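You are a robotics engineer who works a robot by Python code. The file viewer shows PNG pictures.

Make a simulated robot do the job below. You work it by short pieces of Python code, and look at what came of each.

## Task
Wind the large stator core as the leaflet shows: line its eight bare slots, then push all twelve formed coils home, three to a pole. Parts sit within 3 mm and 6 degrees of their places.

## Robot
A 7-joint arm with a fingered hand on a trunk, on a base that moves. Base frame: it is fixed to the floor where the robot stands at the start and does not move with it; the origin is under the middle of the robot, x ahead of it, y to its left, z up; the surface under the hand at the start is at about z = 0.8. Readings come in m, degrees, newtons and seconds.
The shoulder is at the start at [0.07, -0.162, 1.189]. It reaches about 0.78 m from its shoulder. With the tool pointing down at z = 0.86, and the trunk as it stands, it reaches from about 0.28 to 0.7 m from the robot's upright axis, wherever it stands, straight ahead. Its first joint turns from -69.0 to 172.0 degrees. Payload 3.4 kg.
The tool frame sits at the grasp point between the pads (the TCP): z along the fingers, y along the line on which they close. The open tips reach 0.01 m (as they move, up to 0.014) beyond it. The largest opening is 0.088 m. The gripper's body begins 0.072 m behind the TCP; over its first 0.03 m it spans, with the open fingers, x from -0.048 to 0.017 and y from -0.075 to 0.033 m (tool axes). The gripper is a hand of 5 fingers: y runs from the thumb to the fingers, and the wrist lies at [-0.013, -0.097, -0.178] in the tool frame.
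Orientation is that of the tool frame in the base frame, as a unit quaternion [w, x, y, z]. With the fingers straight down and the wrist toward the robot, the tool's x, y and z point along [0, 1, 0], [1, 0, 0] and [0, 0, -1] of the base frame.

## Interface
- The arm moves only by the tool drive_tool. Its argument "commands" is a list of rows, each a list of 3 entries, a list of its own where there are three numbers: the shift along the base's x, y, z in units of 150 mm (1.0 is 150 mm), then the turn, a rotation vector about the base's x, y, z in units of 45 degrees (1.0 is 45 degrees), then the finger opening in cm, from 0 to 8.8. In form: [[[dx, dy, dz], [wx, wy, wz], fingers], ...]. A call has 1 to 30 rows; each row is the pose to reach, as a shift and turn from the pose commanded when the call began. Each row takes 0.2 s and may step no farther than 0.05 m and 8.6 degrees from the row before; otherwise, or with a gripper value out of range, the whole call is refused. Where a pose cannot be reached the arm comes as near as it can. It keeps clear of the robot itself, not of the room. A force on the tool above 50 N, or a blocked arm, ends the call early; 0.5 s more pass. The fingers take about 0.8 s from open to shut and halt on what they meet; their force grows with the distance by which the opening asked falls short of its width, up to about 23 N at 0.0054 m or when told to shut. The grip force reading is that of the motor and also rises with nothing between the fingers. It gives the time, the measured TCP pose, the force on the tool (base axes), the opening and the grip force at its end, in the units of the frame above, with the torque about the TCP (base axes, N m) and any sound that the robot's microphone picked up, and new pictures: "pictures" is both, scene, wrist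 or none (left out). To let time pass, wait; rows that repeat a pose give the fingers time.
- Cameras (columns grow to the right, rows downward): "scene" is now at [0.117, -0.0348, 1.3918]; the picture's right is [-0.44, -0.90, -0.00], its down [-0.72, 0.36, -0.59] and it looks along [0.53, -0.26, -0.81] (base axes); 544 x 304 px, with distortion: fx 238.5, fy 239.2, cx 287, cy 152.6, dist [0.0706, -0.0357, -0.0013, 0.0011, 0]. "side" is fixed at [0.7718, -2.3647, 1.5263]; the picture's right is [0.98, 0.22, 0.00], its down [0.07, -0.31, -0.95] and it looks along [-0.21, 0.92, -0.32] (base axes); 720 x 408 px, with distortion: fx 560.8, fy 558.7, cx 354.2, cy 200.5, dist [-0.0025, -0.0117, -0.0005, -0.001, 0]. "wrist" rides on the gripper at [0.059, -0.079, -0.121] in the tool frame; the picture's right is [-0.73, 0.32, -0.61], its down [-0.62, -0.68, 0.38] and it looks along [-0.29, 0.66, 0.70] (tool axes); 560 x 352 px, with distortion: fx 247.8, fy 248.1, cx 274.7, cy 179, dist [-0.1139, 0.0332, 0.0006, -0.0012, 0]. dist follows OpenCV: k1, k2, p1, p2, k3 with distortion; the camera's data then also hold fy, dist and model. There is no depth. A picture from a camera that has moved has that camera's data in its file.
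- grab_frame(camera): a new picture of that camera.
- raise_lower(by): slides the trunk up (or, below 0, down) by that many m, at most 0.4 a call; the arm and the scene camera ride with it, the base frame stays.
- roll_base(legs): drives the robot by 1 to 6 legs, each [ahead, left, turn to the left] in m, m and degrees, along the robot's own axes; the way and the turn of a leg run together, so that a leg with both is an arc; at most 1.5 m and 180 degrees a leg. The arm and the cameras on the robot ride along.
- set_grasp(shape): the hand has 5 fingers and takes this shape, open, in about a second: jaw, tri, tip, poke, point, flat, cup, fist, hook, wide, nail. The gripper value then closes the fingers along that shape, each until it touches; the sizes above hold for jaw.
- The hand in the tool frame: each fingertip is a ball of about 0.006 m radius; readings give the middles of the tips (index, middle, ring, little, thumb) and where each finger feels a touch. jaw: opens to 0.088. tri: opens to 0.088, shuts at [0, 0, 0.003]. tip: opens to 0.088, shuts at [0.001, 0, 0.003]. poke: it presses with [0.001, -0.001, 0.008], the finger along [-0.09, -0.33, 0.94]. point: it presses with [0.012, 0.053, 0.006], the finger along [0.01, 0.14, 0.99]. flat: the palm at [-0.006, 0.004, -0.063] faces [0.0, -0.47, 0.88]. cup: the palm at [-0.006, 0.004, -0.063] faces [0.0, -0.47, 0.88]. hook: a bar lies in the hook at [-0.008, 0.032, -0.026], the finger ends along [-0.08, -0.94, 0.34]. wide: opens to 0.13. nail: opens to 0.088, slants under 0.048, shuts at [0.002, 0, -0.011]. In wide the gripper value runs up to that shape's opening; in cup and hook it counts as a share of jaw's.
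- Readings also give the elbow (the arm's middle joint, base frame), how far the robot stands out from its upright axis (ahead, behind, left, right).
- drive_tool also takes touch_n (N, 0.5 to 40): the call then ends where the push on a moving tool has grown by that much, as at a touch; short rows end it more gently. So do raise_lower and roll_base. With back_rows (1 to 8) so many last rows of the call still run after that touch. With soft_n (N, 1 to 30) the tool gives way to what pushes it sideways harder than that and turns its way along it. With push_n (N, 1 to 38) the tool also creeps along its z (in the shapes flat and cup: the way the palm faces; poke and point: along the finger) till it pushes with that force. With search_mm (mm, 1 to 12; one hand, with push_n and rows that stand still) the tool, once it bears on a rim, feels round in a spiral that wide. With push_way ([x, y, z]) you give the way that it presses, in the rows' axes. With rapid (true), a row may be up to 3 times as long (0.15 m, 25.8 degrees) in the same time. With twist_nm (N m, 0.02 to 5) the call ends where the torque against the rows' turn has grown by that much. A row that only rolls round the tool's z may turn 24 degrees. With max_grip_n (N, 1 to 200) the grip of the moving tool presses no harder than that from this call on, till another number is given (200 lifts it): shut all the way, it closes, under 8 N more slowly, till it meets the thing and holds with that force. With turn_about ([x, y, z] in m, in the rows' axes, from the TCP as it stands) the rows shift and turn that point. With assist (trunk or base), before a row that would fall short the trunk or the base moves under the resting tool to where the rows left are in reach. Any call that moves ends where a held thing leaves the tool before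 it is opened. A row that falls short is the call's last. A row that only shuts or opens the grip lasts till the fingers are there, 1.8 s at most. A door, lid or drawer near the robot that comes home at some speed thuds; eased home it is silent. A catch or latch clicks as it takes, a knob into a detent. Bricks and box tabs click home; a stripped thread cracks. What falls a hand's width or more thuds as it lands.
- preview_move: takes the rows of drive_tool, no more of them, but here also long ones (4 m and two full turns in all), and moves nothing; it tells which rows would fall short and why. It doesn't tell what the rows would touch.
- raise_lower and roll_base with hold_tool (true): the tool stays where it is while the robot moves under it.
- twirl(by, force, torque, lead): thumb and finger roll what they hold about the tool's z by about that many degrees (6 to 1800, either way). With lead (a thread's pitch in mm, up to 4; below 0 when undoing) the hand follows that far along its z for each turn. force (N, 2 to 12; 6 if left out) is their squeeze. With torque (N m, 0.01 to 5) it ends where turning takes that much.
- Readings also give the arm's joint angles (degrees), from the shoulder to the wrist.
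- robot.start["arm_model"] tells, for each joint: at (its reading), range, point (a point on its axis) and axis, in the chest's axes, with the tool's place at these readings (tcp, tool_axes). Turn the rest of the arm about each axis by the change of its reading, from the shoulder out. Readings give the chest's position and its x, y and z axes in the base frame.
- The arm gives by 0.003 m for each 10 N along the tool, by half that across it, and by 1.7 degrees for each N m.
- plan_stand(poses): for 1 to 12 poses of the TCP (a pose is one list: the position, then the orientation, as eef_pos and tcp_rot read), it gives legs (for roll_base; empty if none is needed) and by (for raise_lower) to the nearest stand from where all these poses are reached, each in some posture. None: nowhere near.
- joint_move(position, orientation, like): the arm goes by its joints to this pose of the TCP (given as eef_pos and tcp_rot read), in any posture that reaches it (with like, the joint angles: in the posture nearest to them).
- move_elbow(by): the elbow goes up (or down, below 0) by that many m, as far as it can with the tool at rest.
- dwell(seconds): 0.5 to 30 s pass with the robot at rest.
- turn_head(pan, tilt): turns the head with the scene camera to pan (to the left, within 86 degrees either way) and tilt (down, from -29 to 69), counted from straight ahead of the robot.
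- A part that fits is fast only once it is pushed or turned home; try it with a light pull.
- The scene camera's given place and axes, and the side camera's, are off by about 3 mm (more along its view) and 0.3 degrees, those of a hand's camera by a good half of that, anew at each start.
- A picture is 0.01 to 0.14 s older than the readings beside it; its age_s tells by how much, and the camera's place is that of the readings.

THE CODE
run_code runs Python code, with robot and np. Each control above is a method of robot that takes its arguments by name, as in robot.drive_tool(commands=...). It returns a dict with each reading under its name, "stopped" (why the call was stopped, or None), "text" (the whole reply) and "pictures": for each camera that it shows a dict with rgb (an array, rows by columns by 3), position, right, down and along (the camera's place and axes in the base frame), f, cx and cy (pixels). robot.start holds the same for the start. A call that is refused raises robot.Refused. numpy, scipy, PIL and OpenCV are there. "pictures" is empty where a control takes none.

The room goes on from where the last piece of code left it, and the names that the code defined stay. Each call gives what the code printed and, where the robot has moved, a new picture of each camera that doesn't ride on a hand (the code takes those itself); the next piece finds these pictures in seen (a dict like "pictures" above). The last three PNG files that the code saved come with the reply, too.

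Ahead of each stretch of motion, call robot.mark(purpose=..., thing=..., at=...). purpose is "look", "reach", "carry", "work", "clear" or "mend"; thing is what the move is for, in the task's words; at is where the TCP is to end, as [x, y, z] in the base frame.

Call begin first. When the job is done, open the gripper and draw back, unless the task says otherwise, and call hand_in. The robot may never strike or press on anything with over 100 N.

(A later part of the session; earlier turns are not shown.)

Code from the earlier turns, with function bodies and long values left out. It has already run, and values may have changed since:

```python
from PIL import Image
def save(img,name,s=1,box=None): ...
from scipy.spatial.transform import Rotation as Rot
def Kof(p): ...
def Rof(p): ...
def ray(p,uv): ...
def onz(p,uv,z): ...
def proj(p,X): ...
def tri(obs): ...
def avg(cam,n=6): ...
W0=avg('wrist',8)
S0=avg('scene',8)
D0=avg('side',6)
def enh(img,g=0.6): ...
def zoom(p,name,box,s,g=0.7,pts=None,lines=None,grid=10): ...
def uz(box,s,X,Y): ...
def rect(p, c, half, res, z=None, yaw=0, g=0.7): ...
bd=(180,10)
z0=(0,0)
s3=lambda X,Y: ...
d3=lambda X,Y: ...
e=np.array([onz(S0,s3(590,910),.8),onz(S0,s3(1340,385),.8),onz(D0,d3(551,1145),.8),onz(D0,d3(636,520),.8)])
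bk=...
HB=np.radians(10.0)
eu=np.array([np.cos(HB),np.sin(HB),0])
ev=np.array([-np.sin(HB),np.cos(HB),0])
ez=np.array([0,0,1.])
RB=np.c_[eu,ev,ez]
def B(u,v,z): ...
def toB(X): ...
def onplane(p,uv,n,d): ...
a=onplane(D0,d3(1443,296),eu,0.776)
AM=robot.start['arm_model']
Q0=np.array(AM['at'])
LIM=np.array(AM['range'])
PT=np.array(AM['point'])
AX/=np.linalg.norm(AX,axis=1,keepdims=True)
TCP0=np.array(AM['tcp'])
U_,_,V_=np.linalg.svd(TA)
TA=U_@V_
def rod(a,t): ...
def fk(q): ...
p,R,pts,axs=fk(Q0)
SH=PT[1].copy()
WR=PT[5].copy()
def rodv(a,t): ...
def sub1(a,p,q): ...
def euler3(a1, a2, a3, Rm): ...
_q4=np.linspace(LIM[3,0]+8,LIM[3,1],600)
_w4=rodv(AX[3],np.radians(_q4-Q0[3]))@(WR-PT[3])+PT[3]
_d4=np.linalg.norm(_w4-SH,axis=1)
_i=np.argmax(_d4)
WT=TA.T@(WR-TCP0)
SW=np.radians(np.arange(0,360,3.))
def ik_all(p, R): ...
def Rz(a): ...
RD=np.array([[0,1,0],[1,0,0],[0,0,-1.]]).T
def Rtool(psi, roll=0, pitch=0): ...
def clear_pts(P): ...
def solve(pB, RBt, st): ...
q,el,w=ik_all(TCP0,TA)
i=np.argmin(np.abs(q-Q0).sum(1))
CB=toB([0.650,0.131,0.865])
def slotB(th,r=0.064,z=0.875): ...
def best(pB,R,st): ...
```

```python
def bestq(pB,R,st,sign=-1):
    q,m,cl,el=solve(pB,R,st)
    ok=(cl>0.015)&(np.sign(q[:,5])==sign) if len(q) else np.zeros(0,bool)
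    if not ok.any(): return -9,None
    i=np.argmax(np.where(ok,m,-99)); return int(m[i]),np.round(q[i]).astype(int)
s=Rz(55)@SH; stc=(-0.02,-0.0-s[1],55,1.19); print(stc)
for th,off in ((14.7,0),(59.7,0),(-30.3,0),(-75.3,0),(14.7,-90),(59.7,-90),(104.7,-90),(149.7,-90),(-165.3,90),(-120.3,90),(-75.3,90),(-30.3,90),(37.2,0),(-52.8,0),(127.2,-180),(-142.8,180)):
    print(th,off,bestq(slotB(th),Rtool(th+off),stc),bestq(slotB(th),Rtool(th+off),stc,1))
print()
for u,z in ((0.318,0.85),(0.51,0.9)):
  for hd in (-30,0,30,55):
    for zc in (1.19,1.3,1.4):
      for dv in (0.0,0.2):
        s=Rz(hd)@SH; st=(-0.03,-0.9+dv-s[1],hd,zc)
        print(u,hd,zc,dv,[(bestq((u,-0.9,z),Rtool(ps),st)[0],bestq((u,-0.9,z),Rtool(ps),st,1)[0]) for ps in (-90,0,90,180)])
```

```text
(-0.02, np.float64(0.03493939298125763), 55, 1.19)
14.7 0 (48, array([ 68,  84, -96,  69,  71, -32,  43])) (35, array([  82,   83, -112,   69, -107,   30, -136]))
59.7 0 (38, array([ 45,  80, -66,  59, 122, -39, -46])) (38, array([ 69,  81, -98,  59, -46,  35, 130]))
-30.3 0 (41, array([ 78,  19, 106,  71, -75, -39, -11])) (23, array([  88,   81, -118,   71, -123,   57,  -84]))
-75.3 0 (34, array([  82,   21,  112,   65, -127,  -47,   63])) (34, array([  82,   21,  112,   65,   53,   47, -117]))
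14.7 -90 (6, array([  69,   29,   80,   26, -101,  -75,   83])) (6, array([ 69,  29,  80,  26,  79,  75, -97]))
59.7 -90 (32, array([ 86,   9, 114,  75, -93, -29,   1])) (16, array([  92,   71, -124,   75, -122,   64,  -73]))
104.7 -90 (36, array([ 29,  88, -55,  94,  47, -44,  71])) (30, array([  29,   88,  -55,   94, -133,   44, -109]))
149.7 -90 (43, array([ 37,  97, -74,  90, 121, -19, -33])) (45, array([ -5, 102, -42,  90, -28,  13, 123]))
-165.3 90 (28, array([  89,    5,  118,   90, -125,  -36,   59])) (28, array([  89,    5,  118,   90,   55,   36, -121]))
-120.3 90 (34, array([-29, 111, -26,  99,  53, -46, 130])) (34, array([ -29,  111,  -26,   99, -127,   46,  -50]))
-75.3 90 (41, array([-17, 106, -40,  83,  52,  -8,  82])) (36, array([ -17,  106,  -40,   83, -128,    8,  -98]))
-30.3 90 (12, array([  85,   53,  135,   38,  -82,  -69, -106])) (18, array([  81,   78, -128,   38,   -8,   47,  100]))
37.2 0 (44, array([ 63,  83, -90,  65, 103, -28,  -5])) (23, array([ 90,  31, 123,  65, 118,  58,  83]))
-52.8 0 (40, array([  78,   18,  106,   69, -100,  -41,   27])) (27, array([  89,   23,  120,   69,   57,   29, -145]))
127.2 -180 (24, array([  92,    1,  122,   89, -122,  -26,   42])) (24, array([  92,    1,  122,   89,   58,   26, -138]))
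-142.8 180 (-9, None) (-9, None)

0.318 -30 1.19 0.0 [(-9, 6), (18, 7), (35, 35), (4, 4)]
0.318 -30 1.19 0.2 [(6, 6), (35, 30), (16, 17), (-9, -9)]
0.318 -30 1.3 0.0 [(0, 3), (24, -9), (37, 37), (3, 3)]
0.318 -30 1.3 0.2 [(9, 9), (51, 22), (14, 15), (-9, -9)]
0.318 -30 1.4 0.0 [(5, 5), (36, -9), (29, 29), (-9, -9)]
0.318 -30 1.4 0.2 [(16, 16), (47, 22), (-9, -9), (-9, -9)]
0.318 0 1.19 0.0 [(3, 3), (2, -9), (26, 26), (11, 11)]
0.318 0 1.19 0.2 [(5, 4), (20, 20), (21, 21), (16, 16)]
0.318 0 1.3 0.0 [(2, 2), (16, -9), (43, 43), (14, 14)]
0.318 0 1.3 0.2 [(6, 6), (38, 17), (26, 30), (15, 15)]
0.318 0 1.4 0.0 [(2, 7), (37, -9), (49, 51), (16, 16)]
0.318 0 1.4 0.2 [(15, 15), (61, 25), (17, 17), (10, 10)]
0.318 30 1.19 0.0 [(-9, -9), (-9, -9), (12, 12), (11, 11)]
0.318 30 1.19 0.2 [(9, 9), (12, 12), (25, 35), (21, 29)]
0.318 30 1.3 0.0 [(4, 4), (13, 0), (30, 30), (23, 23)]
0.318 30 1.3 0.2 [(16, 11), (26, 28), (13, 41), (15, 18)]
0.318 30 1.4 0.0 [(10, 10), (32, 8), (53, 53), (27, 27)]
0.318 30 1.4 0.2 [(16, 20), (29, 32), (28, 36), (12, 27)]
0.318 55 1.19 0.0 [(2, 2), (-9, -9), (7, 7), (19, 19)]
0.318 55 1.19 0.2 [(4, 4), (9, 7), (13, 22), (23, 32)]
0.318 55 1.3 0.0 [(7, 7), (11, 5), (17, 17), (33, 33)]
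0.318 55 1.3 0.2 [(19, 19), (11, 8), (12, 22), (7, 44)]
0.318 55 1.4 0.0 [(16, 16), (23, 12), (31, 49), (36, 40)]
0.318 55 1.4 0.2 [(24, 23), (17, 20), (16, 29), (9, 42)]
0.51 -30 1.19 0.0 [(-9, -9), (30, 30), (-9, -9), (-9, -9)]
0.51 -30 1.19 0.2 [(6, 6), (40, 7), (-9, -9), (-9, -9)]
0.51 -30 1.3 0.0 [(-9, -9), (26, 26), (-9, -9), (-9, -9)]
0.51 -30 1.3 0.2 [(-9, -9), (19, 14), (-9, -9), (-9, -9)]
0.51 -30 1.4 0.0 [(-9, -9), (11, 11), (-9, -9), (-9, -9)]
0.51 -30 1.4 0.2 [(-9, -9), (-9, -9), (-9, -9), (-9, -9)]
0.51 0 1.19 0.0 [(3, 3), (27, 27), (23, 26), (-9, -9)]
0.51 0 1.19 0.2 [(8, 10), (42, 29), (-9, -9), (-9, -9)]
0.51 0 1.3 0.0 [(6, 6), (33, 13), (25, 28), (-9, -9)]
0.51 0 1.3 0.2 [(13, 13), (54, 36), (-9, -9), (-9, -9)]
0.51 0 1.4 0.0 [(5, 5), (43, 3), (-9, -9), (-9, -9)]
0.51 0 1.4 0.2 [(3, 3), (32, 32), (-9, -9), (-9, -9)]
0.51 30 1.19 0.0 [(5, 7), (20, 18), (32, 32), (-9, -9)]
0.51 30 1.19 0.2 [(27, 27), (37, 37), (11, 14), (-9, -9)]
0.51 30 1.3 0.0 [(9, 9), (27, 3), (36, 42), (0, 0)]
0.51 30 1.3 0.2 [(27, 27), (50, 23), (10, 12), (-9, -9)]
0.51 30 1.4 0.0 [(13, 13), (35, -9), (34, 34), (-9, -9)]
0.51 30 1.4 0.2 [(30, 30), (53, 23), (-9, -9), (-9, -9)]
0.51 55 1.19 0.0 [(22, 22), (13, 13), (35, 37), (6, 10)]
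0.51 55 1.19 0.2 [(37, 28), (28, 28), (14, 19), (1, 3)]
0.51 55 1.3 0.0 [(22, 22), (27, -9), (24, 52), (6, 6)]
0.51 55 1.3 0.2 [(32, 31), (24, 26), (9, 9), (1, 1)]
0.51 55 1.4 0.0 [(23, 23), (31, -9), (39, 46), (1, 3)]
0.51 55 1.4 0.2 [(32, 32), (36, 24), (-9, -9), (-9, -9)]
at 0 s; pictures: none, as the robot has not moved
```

```python
def scan(pB,R,hd,zc,us=(-0.02,-0.08,-0.14),dvs=np.arange(-0.4,0.45,0.08)):
    s=Rz(hd)@SH; out=(-9,None)
    for u in us:
        for dv in dvs:
            st=(u,pB[1]+dv-s[1],hd,zc); m=best(pB,R,st)
            if m>out[0]: out=(int(m),(u,round(float(dv),2)))
    return out
for hd in (45,60,75):
  for zc in (1.19,1.27):
    print('---',hd,zc)
    print('liner',[scan((0.318,-0.9,0.85),Rtool(ps),hd,zc) for ps in (-90,0,90,180)])
    print('large0',scan((0.51,-0.9,0.9),Rtool(0),hd,zc),'large180',[scan((0.51,-0.9,0.9),Rtool(180,r),hd,zc) for r in (-30,-15,0,15,30)])
    print('core -142.8/37',[scan(slotB(-142.8,z=0.89),Rtool(37.2,r),hd,zc,us=(-0.02,)) for r in (-30,-15,0,15,30)])
    print('core -142.8/same',[scan(slotB(-142.8,z=0.89),Rtool(-142.8,r),hd,zc,us=(-0.02,)) for r in (-45,-30,0,30,45)])
    print('core 127/same',[scan(slotB(127.2,z=0.89),Rtool(127.2,r),hd,zc,us=(-0.02,)) for r in (-45,-30,-15,0,15,30)])
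print(Rtool(0,20)@WT)
```

```text
--- 45 1.19
liner [(38, (-0.14, 0.4)), (34, (-0.14, 0.32)), (46, (-0.14, -0.4)), (35, (-0.02, 0.32))]
large0 (45, (-0.14, 0.08)) large180 [(11, (-0.02, -0.24)), (9, (-0.02, 0.0)), (9, (-0.02, 0.08)), (10, (-0.02, 0.16)), (13, (-0.02, 0.24))]
core -142.8/37 [(40, (-0.02, 0.32)), (43, (-0.02, 0.08)), (-9, None), (-9, None), (-9, None)]
core -142.8/same [(-9, None), (-9, None), (-9, None), (27, (-0.02, 0.24)), (34, (-0.02, 0.32))]
core 127/same [(15, (-0.02, 0.08)), (22, (-0.02, 0.0)), (22, (-0.02, -0.16)), (-9, None), (-9, None), (-9, None)]
--- 45 1.27
liner [(50, (-0.14, 0.4)), (33, (-0.14, 0.32)), (53, (-0.14, -0.32)), (38, (-0.02, 0.24))]
large0 (51, (-0.14, 0.16)) large180 [(12, (-0.02, -0.16)), (10, (-0.02, -0.16)), (5, (-0.02, 0.08)), (8, (-0.02, 0.16)), (9, (-0.02, 0.24))]
core -142.8/37 [(51, (-0.02, 0.16)), (52, (-0.02, 0.08)), (-9, None), (-9, None), (-9, None)]
core -142.8/same [(-9, None), (-9, None), (-9, None), (23, (-0.02, 0.24)), (29, (-0.02, 0.24))]
core 127/same [(9, (-0.02, 0.08)), (32, (-0.02, -0.08)), (18, (-0.02, -0.16)), (-9, None), (-9, None), (-9, None)]
--- 60 1.19
liner [(43, (-0.14, 0.4)), (24, (-0.14, 0.24)), (48, (-0.14, -0.4)), (37, (-0.02, 0.32))]
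large0 (39, (-0.14, 0.0)) large180 [(13, (-0.02, -0.24)), (13, (-0.02, -0.08)), (12, (-0.02, 0.08)), (14, (-0.02, 0.16)), (16, (-0.02, 0.24))]
core -142.8/37 [(34, (-0.02, 0.24)), (36, (-0.02, 0.24)), (-9, None), (-9, None), (-9, None)]
core -142.8/same [(-9, None), (-9, None), (2, (-0.02, 0.16)), (27, (-0.02, 0.24)), (33, (-0.02, 0.24))]
core 127/same [(22, (-0.02, 0.0)), (36, (-0.02, -0.08)), (26, (-0.02, -0.24)), (4, (-0.02, -0.16)), (-9, None), (-9, None)]
--- 60 1.27
liner [(38, (-0.14, 0.24)), (23, (-0.14, 0.32)), (54, (-0.14, -0.4)), (47, (-0.02, 0.24))]
large0 (47, (-0.14, 0.24)) large180 [(15, (-0.02, -0.16)), (12, (-0.02, -0.16)), (11, (-0.02, 0.08)), (9, (-0.02, 0.16)), (11, (-0.02, 0.16))]
core -142.8/37 [(45, (-0.02, 0.16)), (45, (-0.02, 0.16)), (-9, None), (-9, None), (-9, None)]
core -142.8/same [(-9, None), (-9, None), (-9, None), (22, (-0.02, 0.24)), (27, (-0.02, 0.24))]
core 127/same [(23, (-0.02, 0.0)), (42, (-0.02, -0.16)), (25, (-0.02, -0.16)), (-9, None), (-9, None), (-9, None)]
--- 75 1.19
liner [(37, (-0.14, 0.32)), (15, (-0.14, 0.24)), (50, (-0.14, -0.4)), (36, (-0.02, 0.24))]
large0 (38, (-0.14, 0.08)) large180 [(15, (-0.02, -0.16)), (13, (-0.02, -0.08)), (12, (-0.02, 0.08)), (13, (-0.02, 0.16)), (16, (-0.02, 0.24))]
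core -142.8/37 [(33, (-0.02, -0.08)), (36, (-0.02, -0.08)), (-9, None), (-9, None), (-9, None)]
core -142.8/same [(-9, None), (-9, None), (1, (-0.02, 0.16)), (31, (-0.02, 0.32)), (31, (-0.02, 0.32))]
core 127/same [(24, (-0.02, -0.08)), (43, (-0.02, -0.16)), (27, (-0.02, -0.16)), (3, (-0.02, -0.16)), (-9, None), (-9, None)]
--- 75 1.27
liner [(43, (-0.08, 0.4)), (20, (-0.14, 0.4)), (55, (-0.08, -0.4)), (43, (-0.08, 0.08))]
large0 (43, (-0.14, 0.0)) large180 [(15, (-0.02, -0.16)), (16, (-0.02, -0.08)), (16, (-0.02, 0.0)), (15, (-0.02, 0.16)), (12, (-0.02, 0.24))]
core -142.8/37 [(38, (-0.02, 0.08)), (46, (-0.02, -0.08)), (-9, None), (-9, None), (-9, None)]
core -142.8/same [(-9, None), (-9, None), (-9, None), (18, (-0.02, 0.24)), (25, (-0.02, 0.32))]
core 127/same [(27, (-0.02, -0.08)), (41, (-0.02, -0.16)), (25, (-0.02, -0.16)), (-9, None), (-9, None), (-9, None)]
[-0.0968 -0.0727  0.1628]
at 0 s; pictures: none, as the robot has not moved
```

```python
LOG=[]
ST={'r':robot.start}
def upd(r):
    ST['r']=r; LOG.append({k:v for k,v in r.items() if k not in('pictures','text')}); return r
def q2R(q): return Rot.from_quat([q[1],q[2],q[3],q[0]]).as_matrix()
def R2q(R):
    q=Rot.from_matrix(R).as_quat(); return [float(q[3]),float(q[0]),float(q[1]),float(q[2])]
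def pose(r=None):
    r=r or ST['r']; return toB(r['eef_pos']),RB.T@q2R(r['tcp_rot'])
def psi_of(R): return np.degrees(np.arctan2(R[1,1],R[0,1]))
def stand(r=None):
    r=r or ST['r']; c=toB(r['chest position']); ax=np.array(r['chest axes'])[0]
    return (c[0],c[1],np.degrees(np.arctan2(ax[1],ax[0]))-10,c[2])
def show(r=None):
    r=r or ST['r']; p,R=pose(r)
    print('t',r['time_s'],'stop',r['stopped'],'| p',p,'psi %.1f'%psi_of(R),'z',R[:,2].round(3),'| F',toB(r['wrist_force']).round(1),'| w',r['gripper_width'],'gf',r['finger_force'],'| q',r['joint angles'],'| st',np.round(stand(r),3))
    known=('stopped','text','time_s','eef_pos','tcp_rot','wrist_force','wrist_torque','gripper_width','finger_force','shape','fingertips','joint angles','elbow','trunk travel left (down, up)','robot x, y, heading','stands out','chest position','chest axes','head pan, tilt','pictures','arm_model')
    ex={k:v for k,v in r.items() if k not in known}
    if ex: print('   ',ex)
def leg_to(u,v,hd=None):
    s=stand(); th=0 if hd is None else np.radians(hd-s[2])
    d=(Rz(-s[2])@np.array([u-s[0],v-s[1],0]))[:2]
    if abs(th)>1e-6:
        V=np.array([[np.sin(th),-(1-np.cos(th))],[1-np.cos(th),np.sin(th)]])/th; d=np.linalg.solve(V,d)
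    return [float(d[0]),float(d[1]),float(np.degrees(th))]
def mark(purpose,thing,pB): robot.mark(purpose=purpose,thing=thing,at=[round(float(x),4) for x in B(*pB)])
L=leg_to(-0.13,-0.406,50); print(L)
mark('reach','slot liner 1',(0.318,-0.7365,0.85))
r=upd(robot.roll_base(legs=[L])); show(); print(r['text'])
W1=avg('wrist',4); zoom(W1,'a.png',(0,0,560,352),2.5,grid=20)
```

```text
[-0.27374357597710103, -0.3503090846572307, 59.99999999999999]
t 3.5 stop None | p [ 0.3236 -0.0914  1.1491] psi 51.6 z [ 0.  0. -1.] | F [-0.8  0.6  0.9] | w 0.0877 gf 0.2 | q [112.7, 49.2, -92.0, 107.9, 77.1, -80.8, 60.0] | st [-0.123 -0.405 51.641  1.188]
    {'cut short': 'leg 1'}
time_s: 3.5
eef_pos: [0.3346, -0.0338, 1.1491]
tcp_rot: [0.0, 0.245, 0.969, 0.0]
wrist_force: [-0.9, 0.4, 0.9]
wrist_torque: [0.02, 0.01, -0.01]
gripper_width: 0.0877
finger_force: 0.2
shape: jaw
fingertips: [[0.0051, 0.0491, 0.0019], [-0.0088, 0.0493, 0.0034], [-0.023, 0.0503, -0.0006], [-0.0365, 0.0478, -0.0162], [-0.0005, -0.0499, 0.0004]]
joint angles: [112.7, 49.2, -92.0, 107.9, 77.1, -80.8, 60.0]
elbow: [0.4104, -0.357, 1.2757]
trunk travel left (down, up): [-0.675, 0.265]
robot x, y, heading: [-0.0521, -0.4212, 61.8]
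stands out: [0.589, 0.261, 0.261, 0.443]
chest position: [-0.0505, -0.4206, 1.1883]
chest axes: [[0.475, 0.88, -0.0006], [-0.88, 0.475, 0.0019], [0.002, -0.0004, 1.0]]
head pan, tilt: [-26.1, 53.7]
cut short: leg 1
at 3 s; pictures: scene, side, a.png
```

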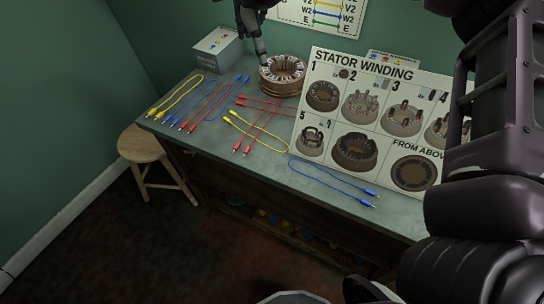

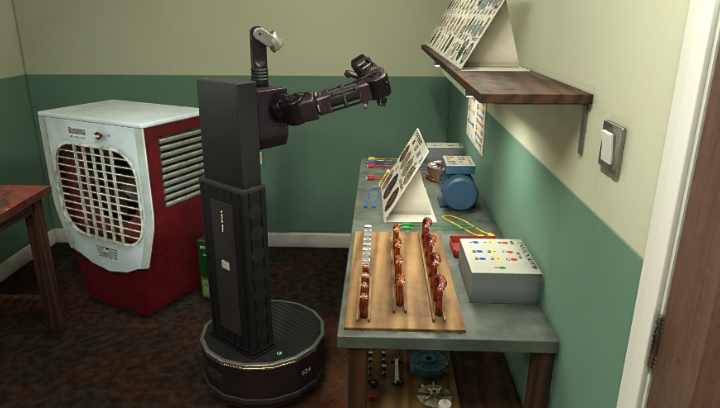

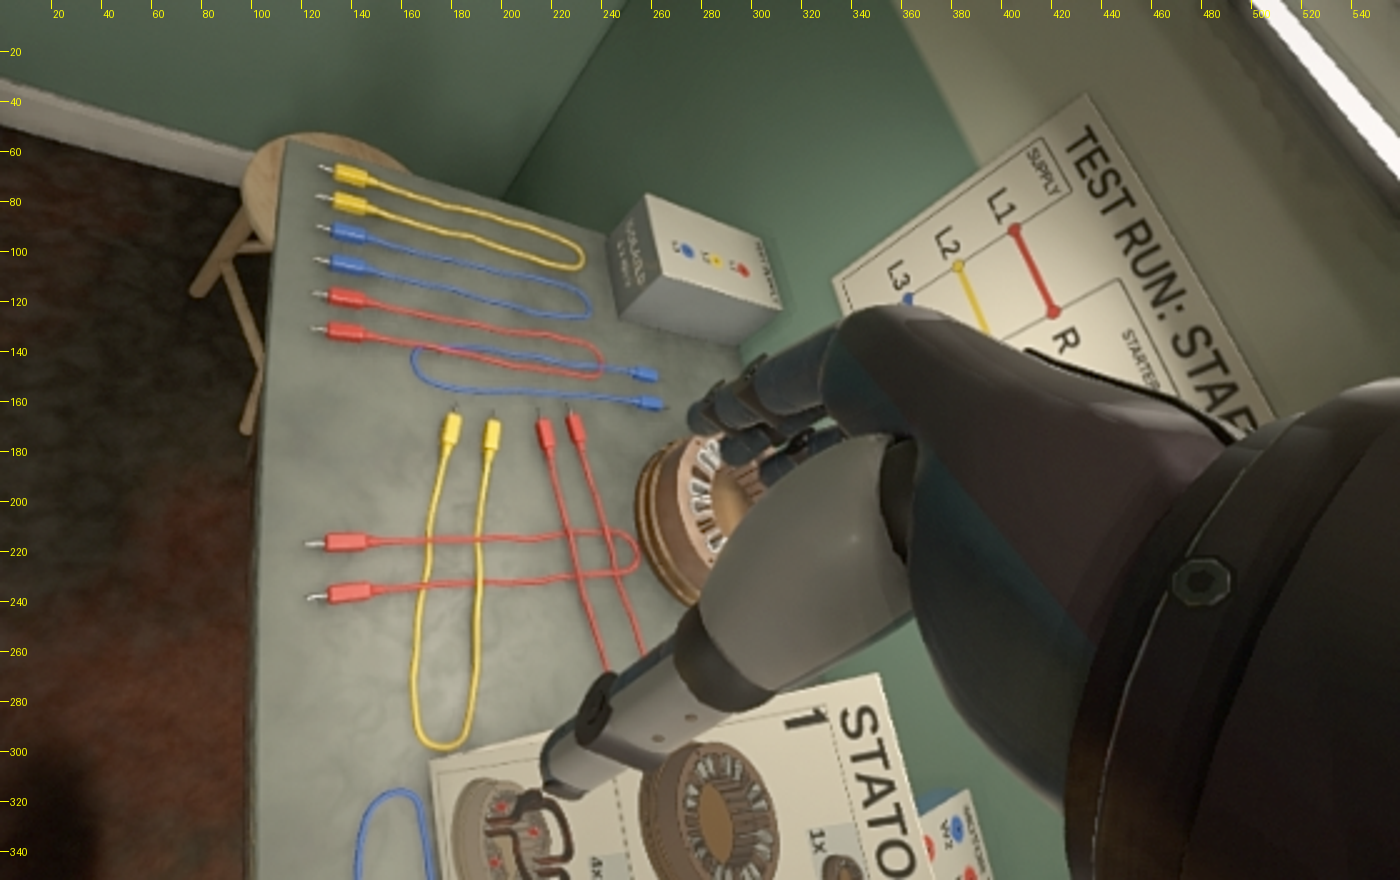

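```python
from scipy.interpolate import PchipInterpolator
from scipy.spatial.transform import Slerp
GRIP={'g':8.8}
def gen(wps,vmax=0.045,wmax=7.5,start=None,nmin=2):
    # wps: list of (p,R) in bench frame; smooth path, eased at both ends
    p0,R0=start or pose()
    P=np.array([p0]+[w[0] for w in wps],float); Rs=[R0]+[w[1] for w in wps]
    rv=[np.zeros(3)]
    for i in range(1,len(Rs)):
        v=Rot.from_matrix(Rs[i]@R0.T).as_rotvec(); n=np.linalg.norm(v)
        if n>1e-6:
            alt=v*(1-2*np.pi/n)
            if np.linalg.norm(alt-rv[-1])<np.linalg.norm(v-rv[-1]): v=alt
        rv.append(v)
    rv=np.array(rv)
    seg=np.maximum(np.maximum(np.linalg.norm(np.diff(P,axis=0),axis=1)/vmax,np.degrees(np.linalg.norm(np.diff(rv,axis=0),axis=1))/wmax),1e-3)
    s=np.r_[0,np.cumsum(seg)]; f=PchipInterpolator(s,np.c_[P,rv])
    Y=f(np.linspace(0,s[-1],600)); dY=np.diff(Y,axis=0)
    c=np.r_[0,np.cumsum(np.maximum(np.maximum(np.linalg.norm(dY[:,:3],axis=1)/vmax,np.degrees(np.linalg.norm(dY[:,3:],axis=1))/wmax),1e-9))]
    n=max(nmin,int(np.ceil(c[-1]+1.4)))
    w=np.minimum(1,np.minimum((np.arange(n)+1)*0.4,(n-np.arange(n))*0.33)); 
    while c[-1]/w.sum()>1.05:
        n+=1; w=np.minimum(1,np.minimum((np.arange(n)+1)*0.4,(n-np.arange(n))*0.33))
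    t=np.cumsum(w)/w.sum()*c[-1]
    Z=np.array([np.interp(t,c,Y[:,k]) for k in range(6)]).T
    return Z[:,:3],Z[:,3:],p0,R0
def rows_of(G,grip=None,gspan=(0,1)):
    Pp,rv,p0,R0=G; g0=GRIP['g']; g1=g0 if grip is None else grip; n=len(Pp)
    a=np.clip(((np.arange(n)+1)/n-gspan[0])/(gspan[1]-gspan[0]),0,1)
    return [[[float(x) for x in RB@(Pp[i]-p0)/0.15],[float(x) for x in RB@np.degrees(rv[i])/45],float(g0+(g1-g0)*a[i])] for i in range(n)]
def check(G,st=None,q0=None,verbose=True):
    Pp,rv,p0,R0=G; st=st or stand(); q=np.array(ST['r']['joint angles'] if q0 is None else q0); out=[]
    for p,v in zip(Pp,rv):
        qs,m,cl,el=solve(p,Rot.from_rotvec(v).as_matrix()@R0,st)
        if len(qs)==0: out.append((-99,0,0)); continue
        cost=np.sum((qs-q)**2,1)+30*np.maximum(0,15-m)**2*0.2
        i=np.argmin(cost); out.append((int(m[i]),int(np.abs(qs[i]-q).max()),int(cl[i]*100))); q=qs[i]
    if verbose: print('margin/step/clear',out,'q',q.round())
    return out,q
def preview(rows):
    t=robot.preview_move(commands=rows)['text']; print('preview:',t.split('\nfingertips')[0]); return t.startswith('every row')
def go(wps,grip=None,gspan=(0,1),vmax=0.045,wmax=7.5,quiet=False,**kw):
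    rows=rows_of(gen(wps,vmax,wmax),grip,gspan)
    r=upd(robot.drive_tool(commands=rows,**kw))
    if grip is not None: GRIP['g']=grip
    if not quiet: show()
    return r
wps=[((0.43,-0.28,1.125),Rtool(25)),((0.45,-0.50,1.115),Rtool(0)),((0.36,-0.69,1.03),Rtool(0)),((0.315,-0.735,0.91),Rtool(0))]
G=gen(wps); print(len(G[0])); check(G); preview(rows_of(G,4.0))
print(np.round(clear_pts(G[0]),3))
```

```text
20
margin/step/clear [(7, 14, 17), (11, 11, 17), (12, 9, 18), (10, 6, 17), (6, 6, 16), (20, 153, 15), (19, 11, 15), (17, 10, 15), (14, 9, 15), (13, 9, 15), (12, 9, 15), (10, 11, 16), (6, 9, 18), (2, 11, 20), (0, 26, 23), (0, 96, 26), (7, 9, 27), (14, 7, 27), (20, 5, 25), (22, 2, 24)] q [  15.  125. -122.  115.  108.   43.   21.]
preview: would fall short: row 7, 8, 9, 10, 11, 12, 13, 14, 15, 16, 17, 18, 19, 20 (row 7: joint 3, 6 at its end (1 is at the shoulder); short by 0.044 m and 6.0 degrees; another posture of the arm reaches the last pose; with assist the robot looks for a place from which the rows are in reach)
[0.203 0.179 0.154 0.132 0.116 0.106 0.099 0.094 0.09  0.087 0.085 0.089 0.1   0.123 0.149 0.172 0.185 0.152 0.124 0.11 ]
at 3 s; pictures: scene, side
```

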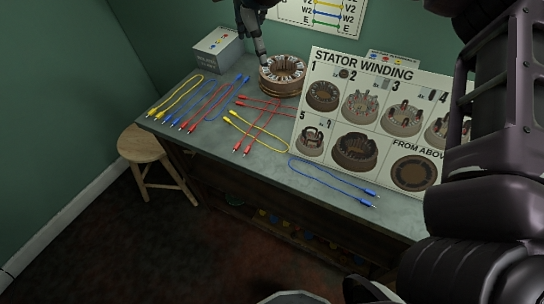

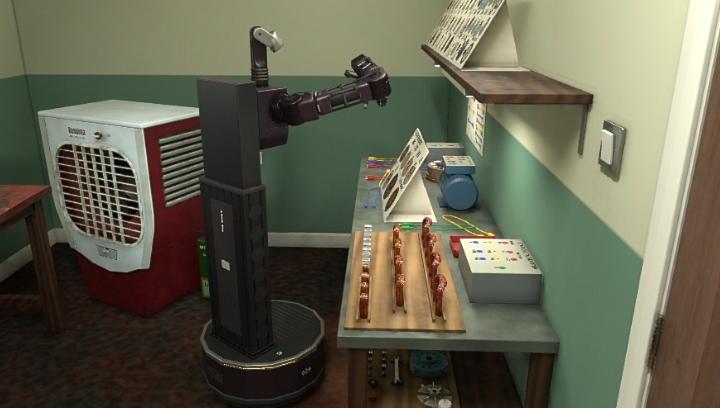

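```python
def bestn(pB,R,st,sign=0):
    q,m,cl,el=solve(pB,R,st)
    if len(q)==0: return -9,None
    ok=(cl>0.015)&(q[:,2]<10)
    if sign: ok&=np.sign(q[:,5])==sign
    if not ok.any(): return -9,None
    i=np.argmax(np.where(ok,m,-99)); return int(m[i]),np.round(q[i]).astype(int)
tasks=[(14.7,0),(59.7,0),(-30.3,0),(-75.3,0),(104.7,0),(59.7,-90),(104.7,-90),(149.7,-90),(-165.3,90),(-120.3,90),(-75.3,90),(149.7,-180),(-165.3,180),(37.2,0),(-52.8,0),(127.2,-180)]
print(tasks)
for hd in (20,35,50):
  for zc in (1.19,1.25):
    for sv in (-0.05,0.1,0.25):
        s=Rz(hd)@SH; st=(-0.015,sv-s[1],hd,zc)
        print(hd,zc,sv,[bestn(slotB(th),Rtool(th+o),st,-1)[0] for th,o in tasks])
print('rack liners: psi -90,0,90,180')
for hd in (20,35,50):
  for zc in (1.19,1.25):
    for u in (-0.05,-0.15):
        s=Rz(hd)@SH
        print(hd,zc,u,[[bestn((0.318,-0.9,0.85),Rtool(ps),(u,-0.9+dv-s[1],hd,zc),-1)[0] for dv in (-0.3,-0.15,0,0.15,0.3)] for ps in (-90,0,90,180)])
```

```text
[(14.7, 0), (59.7, 0), (-30.3, 0), (-75.3, 0), (104.7, 0), (59.7, -90), (104.7, -90), (149.7, -90), (-165.3, 90), (-120.3, 90), (-75.3, 90), (149.7, -180), (-165.3, 180), (37.2, 0), (-52.8, 0), (127.2, -180)]
20 1.19 -0.05 [24, 2, 26, 7, -9, 22, 37, 14, 5, 19, -9, 15, 37, 17, 16, 9]
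20 1.19 0.1 [18, -9, 26, 14, -9, 27, 44, 38, 6, 28, 20, 18, 47, 5, 24, 12]
20 1.19 0.25 [-9, -9, -9, -9, -9, 31, 43, 9, 14, 40, -9, 31, 43, -9, -9, 19]
20 1.25 -0.05 [7, -9, 11, -9, -9, 14, 41, 37, 7, 22, -9, 17, 41, -9, 2, 13]
20 1.25 0.1 [-9, -9, 10, -9, -9, 31, 49, 38, 11, 33, 21, 23, 55, -9, 6, 15]
20 1.25 0.25 [-9, -9, -9, -9, -9, 19, 33, -9, 21, 30, -9, 38, 33, -9, -9, 25]
35 1.19 -0.05 [40, 29, 24, 6, 5, 19, 35, 2, 2, 15, 1, 10, 35, 35, 14, 7]
35 1.19 0.1 [36, 20, 32, 11, -9, 24, 45, 41, 4, 24, 6, 14, 47, 29, 21, 8]
35 1.19 0.25 [-9, -9, 13, 9, -9, 35, 53, 22, 18, 50, -9, 43, 35, -9, 14, 15]
35 1.25 -0.05 [30, 15, 29, 11, -9, 23, 39, 28, 6, 20, -9, 15, 40, 24, 19, 10]
35 1.25 0.1 [25, -3, 31, 18, -9, 30, 52, 43, 10, 33, 36, 21, 54, 16, 28, 14]
35 1.25 0.25 [-9, -9, -9, -9, -9, 35, 45, 15, 19, 42, -9, 40, 12, -9, -9, 24]
50 1.19 -0.05 [43, 38, 21, 4, 16, 16, 33, 19, 1, 16, 20, 7, 36, 44, 12, 5]
50 1.19 0.1 [44, 32, 31, 8, 5, 21, 49, 33, 21, 40, 39, 33, 38, 39, 18, 16]
50 1.19 0.25 [13, -9, 26, 23, -9, 47, 41, 24, 37, 40, 9, 38, 38, -9, 27, 37]
50 1.25 -0.05 [39, 28, 28, 10, 5, 22, 39, 32, 5, 18, -9, 12, 40, 35, 18, 10]
50 1.25 0.1 [35, 19, 40, 18, -9, 29, 50, 21, 8, 42, 15, 20, 47, 28, 28, 12]
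50 1.25 0.25 [-9, -9, 11, 7, -9, 44, 50, 13, 34, 48, -9, 47, 45, -9, 12, 35]
rack liners: psi -90,0,90,180
20 1.19 -0.05 [[-9, 6, 0, 5, 16], [8, -9, -9, 9, 30], [32, 17, 20, 30, 11], [15, 17, 11, 9, 7]]
20 1.19 -0.15 [[-9, -9, -9, 3, 19], [13, 9, 14, 24, 43], [44, 40, 40, 25, -9], [-9, 6, 4, -9, -9]]
20 1.25 -0.05 [[-9, 5, 1, -9, 15], [6, 6, 7, 18, 16], [40, 26, 28, 17, 12], [16, 18, 14, 8, -9]]
20 1.25 -0.15 [[-9, -9, -9, 4, 15], [13, 10, 20, 33, 26], [47, 48, 43, 25, -9], [-9, 7, 7, 2, -9]]
35 1.19 -0.05 [[1, 5, -9, 7, 19], [6, -9, -9, 5, 15], [27, 12, 14, 26, 13], [19, 19, 9, 19, 10]]
35 1.19 -0.15 [[-9, -9, -9, 3, 22], [10, 5, 9, 19, 27], [47, 33, 35, 23, 4], [2, 10, 5, 7, 1]]
35 1.25 -0.05 [[1, 5, 1, -9, 12], [4, 4, 4, 15, 7], [35, 21, 23, 11, 7], [20, 22, 18, 17, 6]]
35 1.25 -0.15 [[-9, -9, -9, 3, 21], [11, 6, 16, 28, 15], [50, 41, 43, 10, 1], [-9, 12, 10, 5, 1]]
50 1.19 -0.05 [[2, 4, 0, 4, 20], [4, -9, -9, 3, 10], [23, 8, 11, 14, 10], [21, 20, 24, 20, 10]]
50 1.19 -0.15 [[-9, 1, 2, 7, 21], [8, 1, 6, 16, 23], [42, 29, 31, 23, 6], [6, 11, 13, 8, 9]]
50 1.25 -0.05 [[3, 6, 1, 12, 26], [4, 1, 2, 10, 8], [32, 18, 20, 11, 9], [23, 25, 23, 22, 10]]
50 1.25 -0.15 [[0, 1, 1, 3, 15], [10, 4, 14, 20, 20], [50, 37, 17, 13, 4], [5, 16, 13, 9, 8]]
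at 3 s; pictures: none, as the robot has not moved
```

```python
HAND=np.array([[x,y,z] for x in (-0.048,0.02) for y in (-0.057,0.062) for z in (0.009,-0.1)]+[[0.08,-0.1,-0.14],[0.07,-0.07,-0.11]])
def arm_clear(q,st,extra=None):
    p,R,pts,axs=fk(q); Rc=Rz(st[2]); o=np.array([st[0],st[1],st[3]])
    p=Rc@p+o; R=Rc@R; pts=pts@Rc.T+o; t=np.linspace(0,1,6)[:,None]
    A=np.vstack([pts[1]+(pts[3]-pts[1])*t,pts[3]+(pts[5]-pts[3])*t,pts[5]+(pts[6]-pts[5])*t])
    H=HAND@R.T+p
    return p,R,clear_pts(A).min()-0.05,clear_pts(H).min()
def jpath(q0,q1,st=None,n=12):
    st=st or stand()
    for t in np.linspace(0,1,n):
        p,R,a,h=arm_clear(np.array(q0)*(1-t)+np.array(q1)*t,st); print(p.round(3),R[:,2].round(2),'arm %.3f hand %.3f'%(a,h))
st=stand(); tgt=((0.315,-0.735,0.91),Rtool(0))
q,m,cl,el=solve(*tgt,st)
for i in range(0,len(q),3): print(q[i].round(),int(m[i]),el[i].round(2))
mm,qb=bestn(*tgt,st,-1); print(mm,qb); jpath(ST['r']['joint angles'],qb)
for pit in (20,35):
  for p1,p2 in ((25,0),(10,-25)):
    wps=[((0.43,-0.28,1.125),Rtool(p1,0,-pit)),((0.45,-0.50,1.115),Rtool(p2,0,-pit)),((0.36,-0.69,1.03),Rtool(p2/2,0,-pit/2)),tgt]
    G=gen(wps); print(pit,p1,p2,wps[1][1][:,2]); preview(rows_of(G,4.0))
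```

```text
[-65.  13.  82. 115.  67. -61.  -0.] 0 [-0.04 -0.72  1.06]
[-58.  13.  86. 115.  65. -68.  -4.] 7 [-0.03 -0.71  1.03]
[-51.  12.  90. 115.  62. -76.  -8.] 5 [-0.02 -0.69  1.  ]
[ 123.   66.   93.  115.  -60.  -80. -140.] 0 [ 0.33 -0.57  1.24]
[ 140.   66.   83.  115.  -63.  -73. -144.] 7 [ 0.31 -0.58  1.27]
[ 156.   64.   74.  115.  -66.  -66. -148.] 13 [ 0.3  -0.6   1.29]
[ -51.   12.   90.  115. -118.   76.  172.] 0 [-0.02 -0.69  1.  ]
[123.  66.  93. 115. 120.  80.  40.] 0 [ 0.33 -0.57  1.24]
[140.  66.  83. 115. 117.  73.  36.] 7 [ 0.31 -0.58  1.27]
[156.  64.  74. 115. 114.  66.  32.] 13 [ 0.3  -0.6   1.29]
[ -57.  114.  -87.  115.  -60.  -80. -140.] 0 [ 0.33 -0.57  1.24]
[ -40.  114.  -97.  115.  -63.  -73. -144.] 7 [ 0.31 -0.58  1.27]
[ -24.  116. -106.  115.  -66.  -66. -148.] 14 [ 0.3  -0.6   1.29]
[  -9.  118. -113.  115.  -68.  -59. -152.] 20 [ 0.27 -0.62  1.31]
[   4.  121. -118.  115.  -70.  -51. -155.] 16 [ 0.25 -0.64  1.33]
[  15.  125. -122.  115.  -72.  -43. -159.] 13 [ 0.22 -0.66  1.34]
[  25.  128. -124.  115.  -73.  -36. -163.] 9 [ 0.19 -0.68  1.34]
[  34.  132. -125.  115.  -73.  -28. -167.] 4 [ 0.16 -0.7   1.34]
[  52.  142. -125.  115.  -61.  -10.  170.] 1 [ 0.09 -0.73  1.32]
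[  59.  146. -123.  115.  -16.   -5.  121.] 1 [ 0.06 -0.74  1.3 ]
[-51. 114. -90. 115. 119.  78.  38.] 2 [ 0.32 -0.57  1.25]
[ -34.  115. -100.  115.  116.   71.   34.] 10 [ 0.31 -0.59  1.28]
[ -18.  116. -108.  115.  113.   64.   31.] 17 [ 0.29 -0.61  1.3 ]
[  -4.  119. -115.  115.  111.   56.   27.] 24 [ 0.27 -0.63  1.32]
[   8.  122. -120.  115.  109.   49.   24.] 24 [ 0.24 -0.65  1.33]
[  18.  126. -123.  115.  108.   41.   20.] 21 [ 0.21 -0.67  1.34]
[  28.  130. -125.  115.  107.   33.   16.] 17 [ 0.18 -0.68  1.34]
[  36.  134. -126.  115.  107.   25.   11.] 13 [ 0.15 -0.7   1.34]
[  44.  138. -125.  115.  110.   18.    4.] 9 [ 0.12 -0.72  1.33]
[  52.  142. -125.  115.  119.   10.  -10.] 5 [ 0.09 -0.73  1.32]
[  59.  146. -123.  115.  164.    5.  -59.] 0 [ 0.06 -0.74  1.3 ]
20 [  -9  118 -113  115  -68  -59 -152]
[ 0.323 -0.091  1.15 ] [ 0. -0. -1.] arm 0.168 hand 0.158
[ 0.39  -0.13   1.067] [ 0.22 -0.19 -0.96] arm 0.172 hand 0.064
[ 0.444 -0.191  0.991] [ 0.45 -0.37 -0.81] arm 0.105 hand 0.007
[ 0.481 -0.266  0.929] [ 0.66 -0.48 -0.58] arm 0.053 hand 0.011
[ 0.502 -0.346  0.887] [ 0.83 -0.46 -0.3 ] arm 0.019 hand 0.012
[ 0.508 -0.422  0.863] [ 0.96 -0.28 -0.07] arm 0.004 hand 0.000
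[ 0.501 -0.488  0.853] [1.   0.01 0.02] arm 0.006 hand 0.000
[ 0.481 -0.544  0.851] [ 0.94  0.33 -0.08] arm 0.023 hand 0.000
[ 0.449 -0.592  0.854] [ 0.77  0.54 -0.34] arm 0.059 hand 0.000
[ 0.408 -0.638  0.861] [ 0.52  0.55 -0.66] arm 0.098 hand 0.012
[ 0.361 -0.686  0.878] [ 0.23  0.35 -0.91] arm 0.141 hand 0.047
[ 0.314 -0.733  0.91 ] [ 0.  0. -1.] arm 0.194 hand 0.101
20 25 0 [ 0.342   0.     -0.9397]
preview: would fall short: row 6, 7, 8, 9, 10, 11, 12, 13, 14, 15, 16, 17, 18, 19, 20 (row 6: joint 3, 6 at its end (1 is at the shoulder); short by 0.009 m and 1.0 degrees; another posture of the arm reaches the last pose; with assist the robot looks for a place from which the rows are in reach)
20 10 -25 [ 0.31   -0.1445 -0.9397]
preview: would fall short: row 7, 8, 9, 10, 11, 12, 13, 14, 15, 16, 17, 18, 19, 20, 21, 22 (row 7: joint 3, 6 at its end (1 is at the shoulder); short by 0.034 m and 6.0 degrees; another posture of the arm reaches the last pose; with assist the robot looks for a place from which the rows are in reach)
35 25 0 [ 0.5736  0.     -0.8192]
preview: would fall short: row 8, 9, 10, 11, 12, 13, 14, 15, 16, 17, 18, 19, 20, 21 (row 8: joint 4, 6 at its end (1 is at the shoulder); short by 0.019 m and 3.0 degrees; another posture of the arm reaches the last pose; with assist the robot looks for a place from which the rows are in reach)
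35 10 -25 [ 0.5198 -0.2424 -0.8192]
preview: would fall short: row 7, 8, 9, 10, 11, 12, 13, 14, 15, 16, 17, 18, 19, 20, 21, 22, 23 (row 7: joint 3, 6 at its end (1 is at the shoulder); short by 0.024 m and 5.0 degrees; another posture of the arm reaches the last pose; with assist the robot looks for a place from which the rows are in reach)
at 3 s; pictures: scene, side
```

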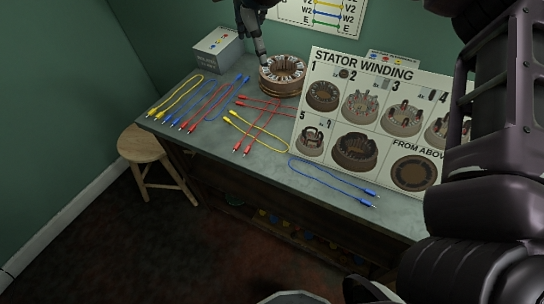

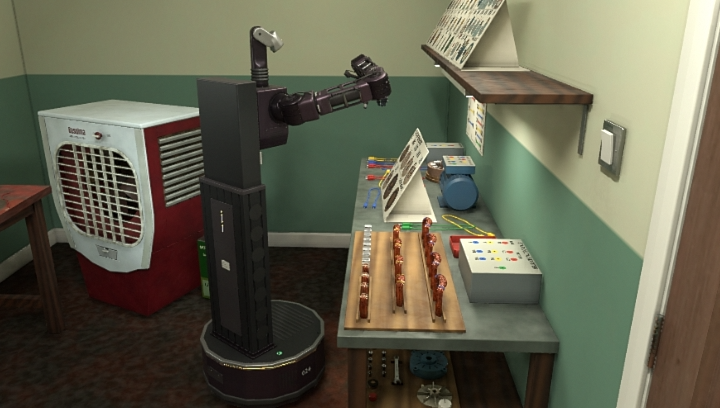

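```python
L=leg_to(-0.135,-0.98); print(L)
mark('reach','slot liner 1',(0.318,-0.7365,0.85))
r=upd(robot.roll_base(legs=[L])); show()
W2=avg('wrist',6); S2=avg('scene',6)
zoom(W2,'a.png',(0,0,560,352),2.5,grid=20); zoom(S2,'b.png',(0,0,544,304),3,grid=20)
```

```text
[-0.45812395364888114, -0.346972888648184, 0.0]
t 7.2 stop None | p [ 0.3229 -0.6651  1.1486] psi 52.0 z [-0.002  0.001 -1.   ] | F [ 0.2 -0.4 -1.1] | w 0.0877 gf 0.1 | q [112.7, 49.2, -92.0, 107.9, 77.1, -80.8, 60.0] | st [-0.122 -0.984 52.095  1.189]
at 7 s; pictures: scene, side, a.png, b.png
```

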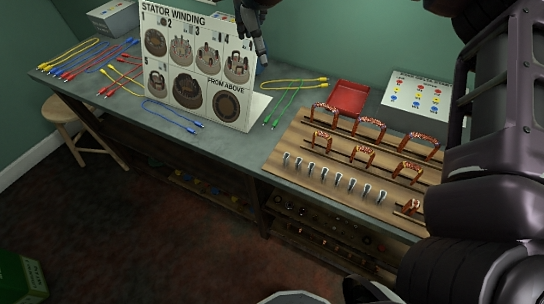

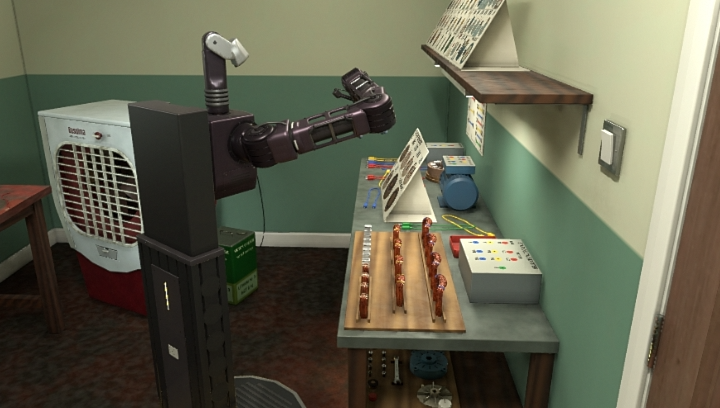

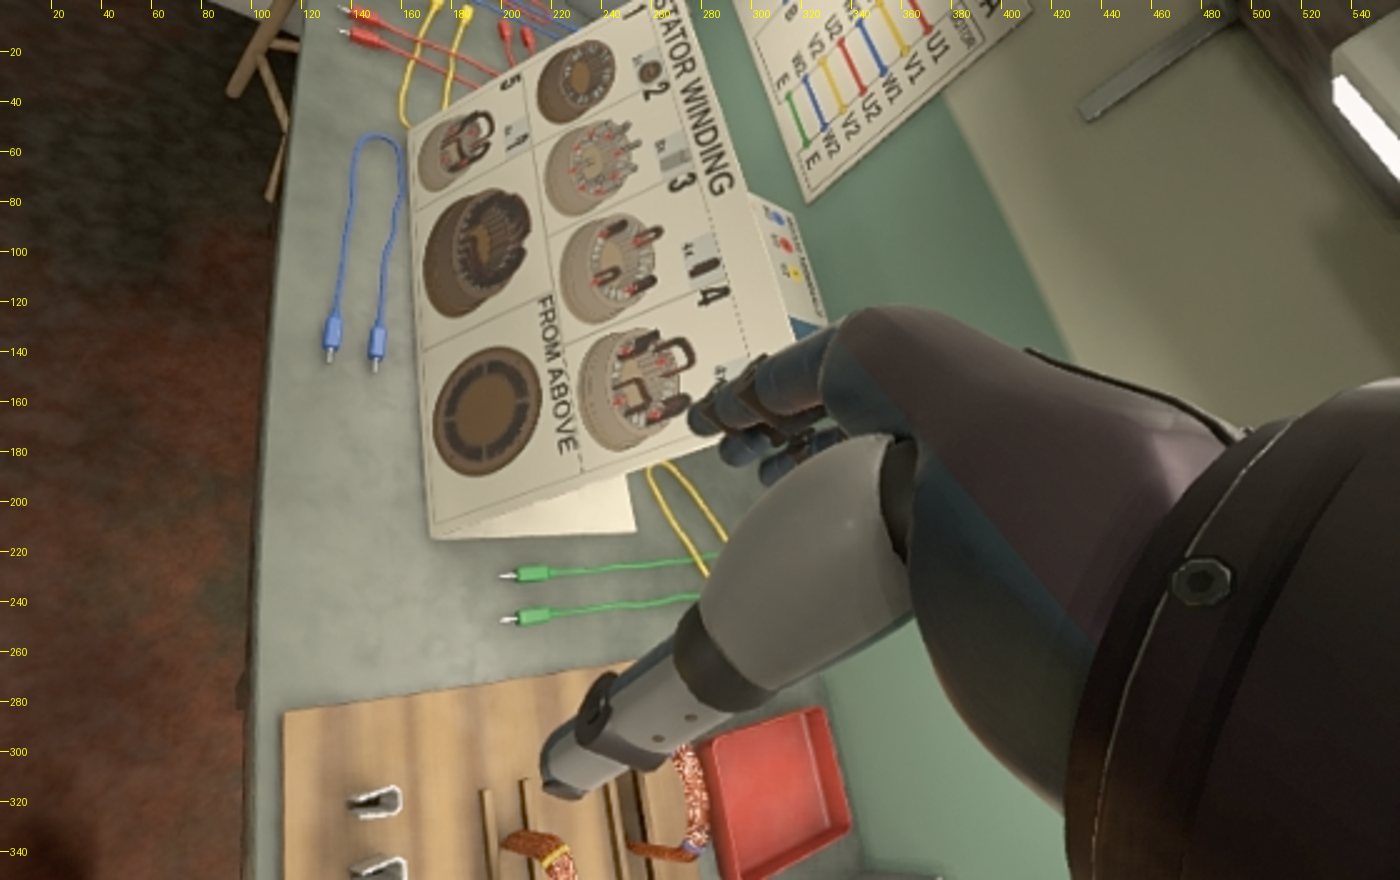

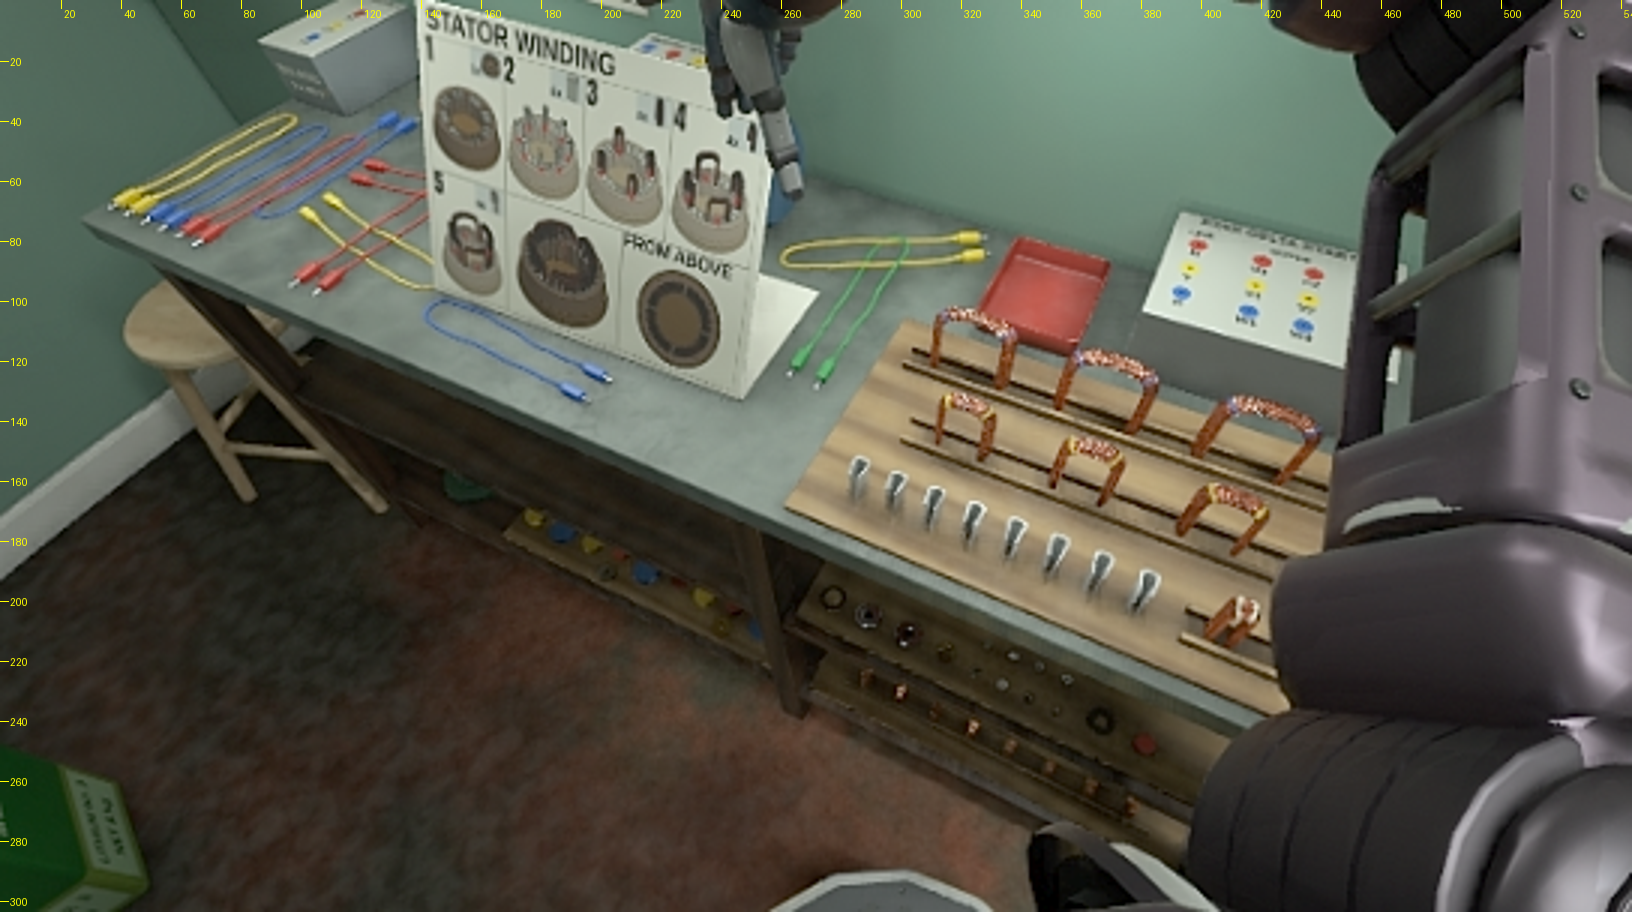

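```python
zoom(S2,'a.png',(270,135,430,225),9)
zoom(W2,'b.png',(125,300,175,352),18,grid=5)
Image.fromarray(rect(S2,B(0.40,-0.95,0.853),0.3,0.0005,yaw=10)).save('c.png')
```

```text
at 7 s; pictures: a.png, b.png, c.png
```

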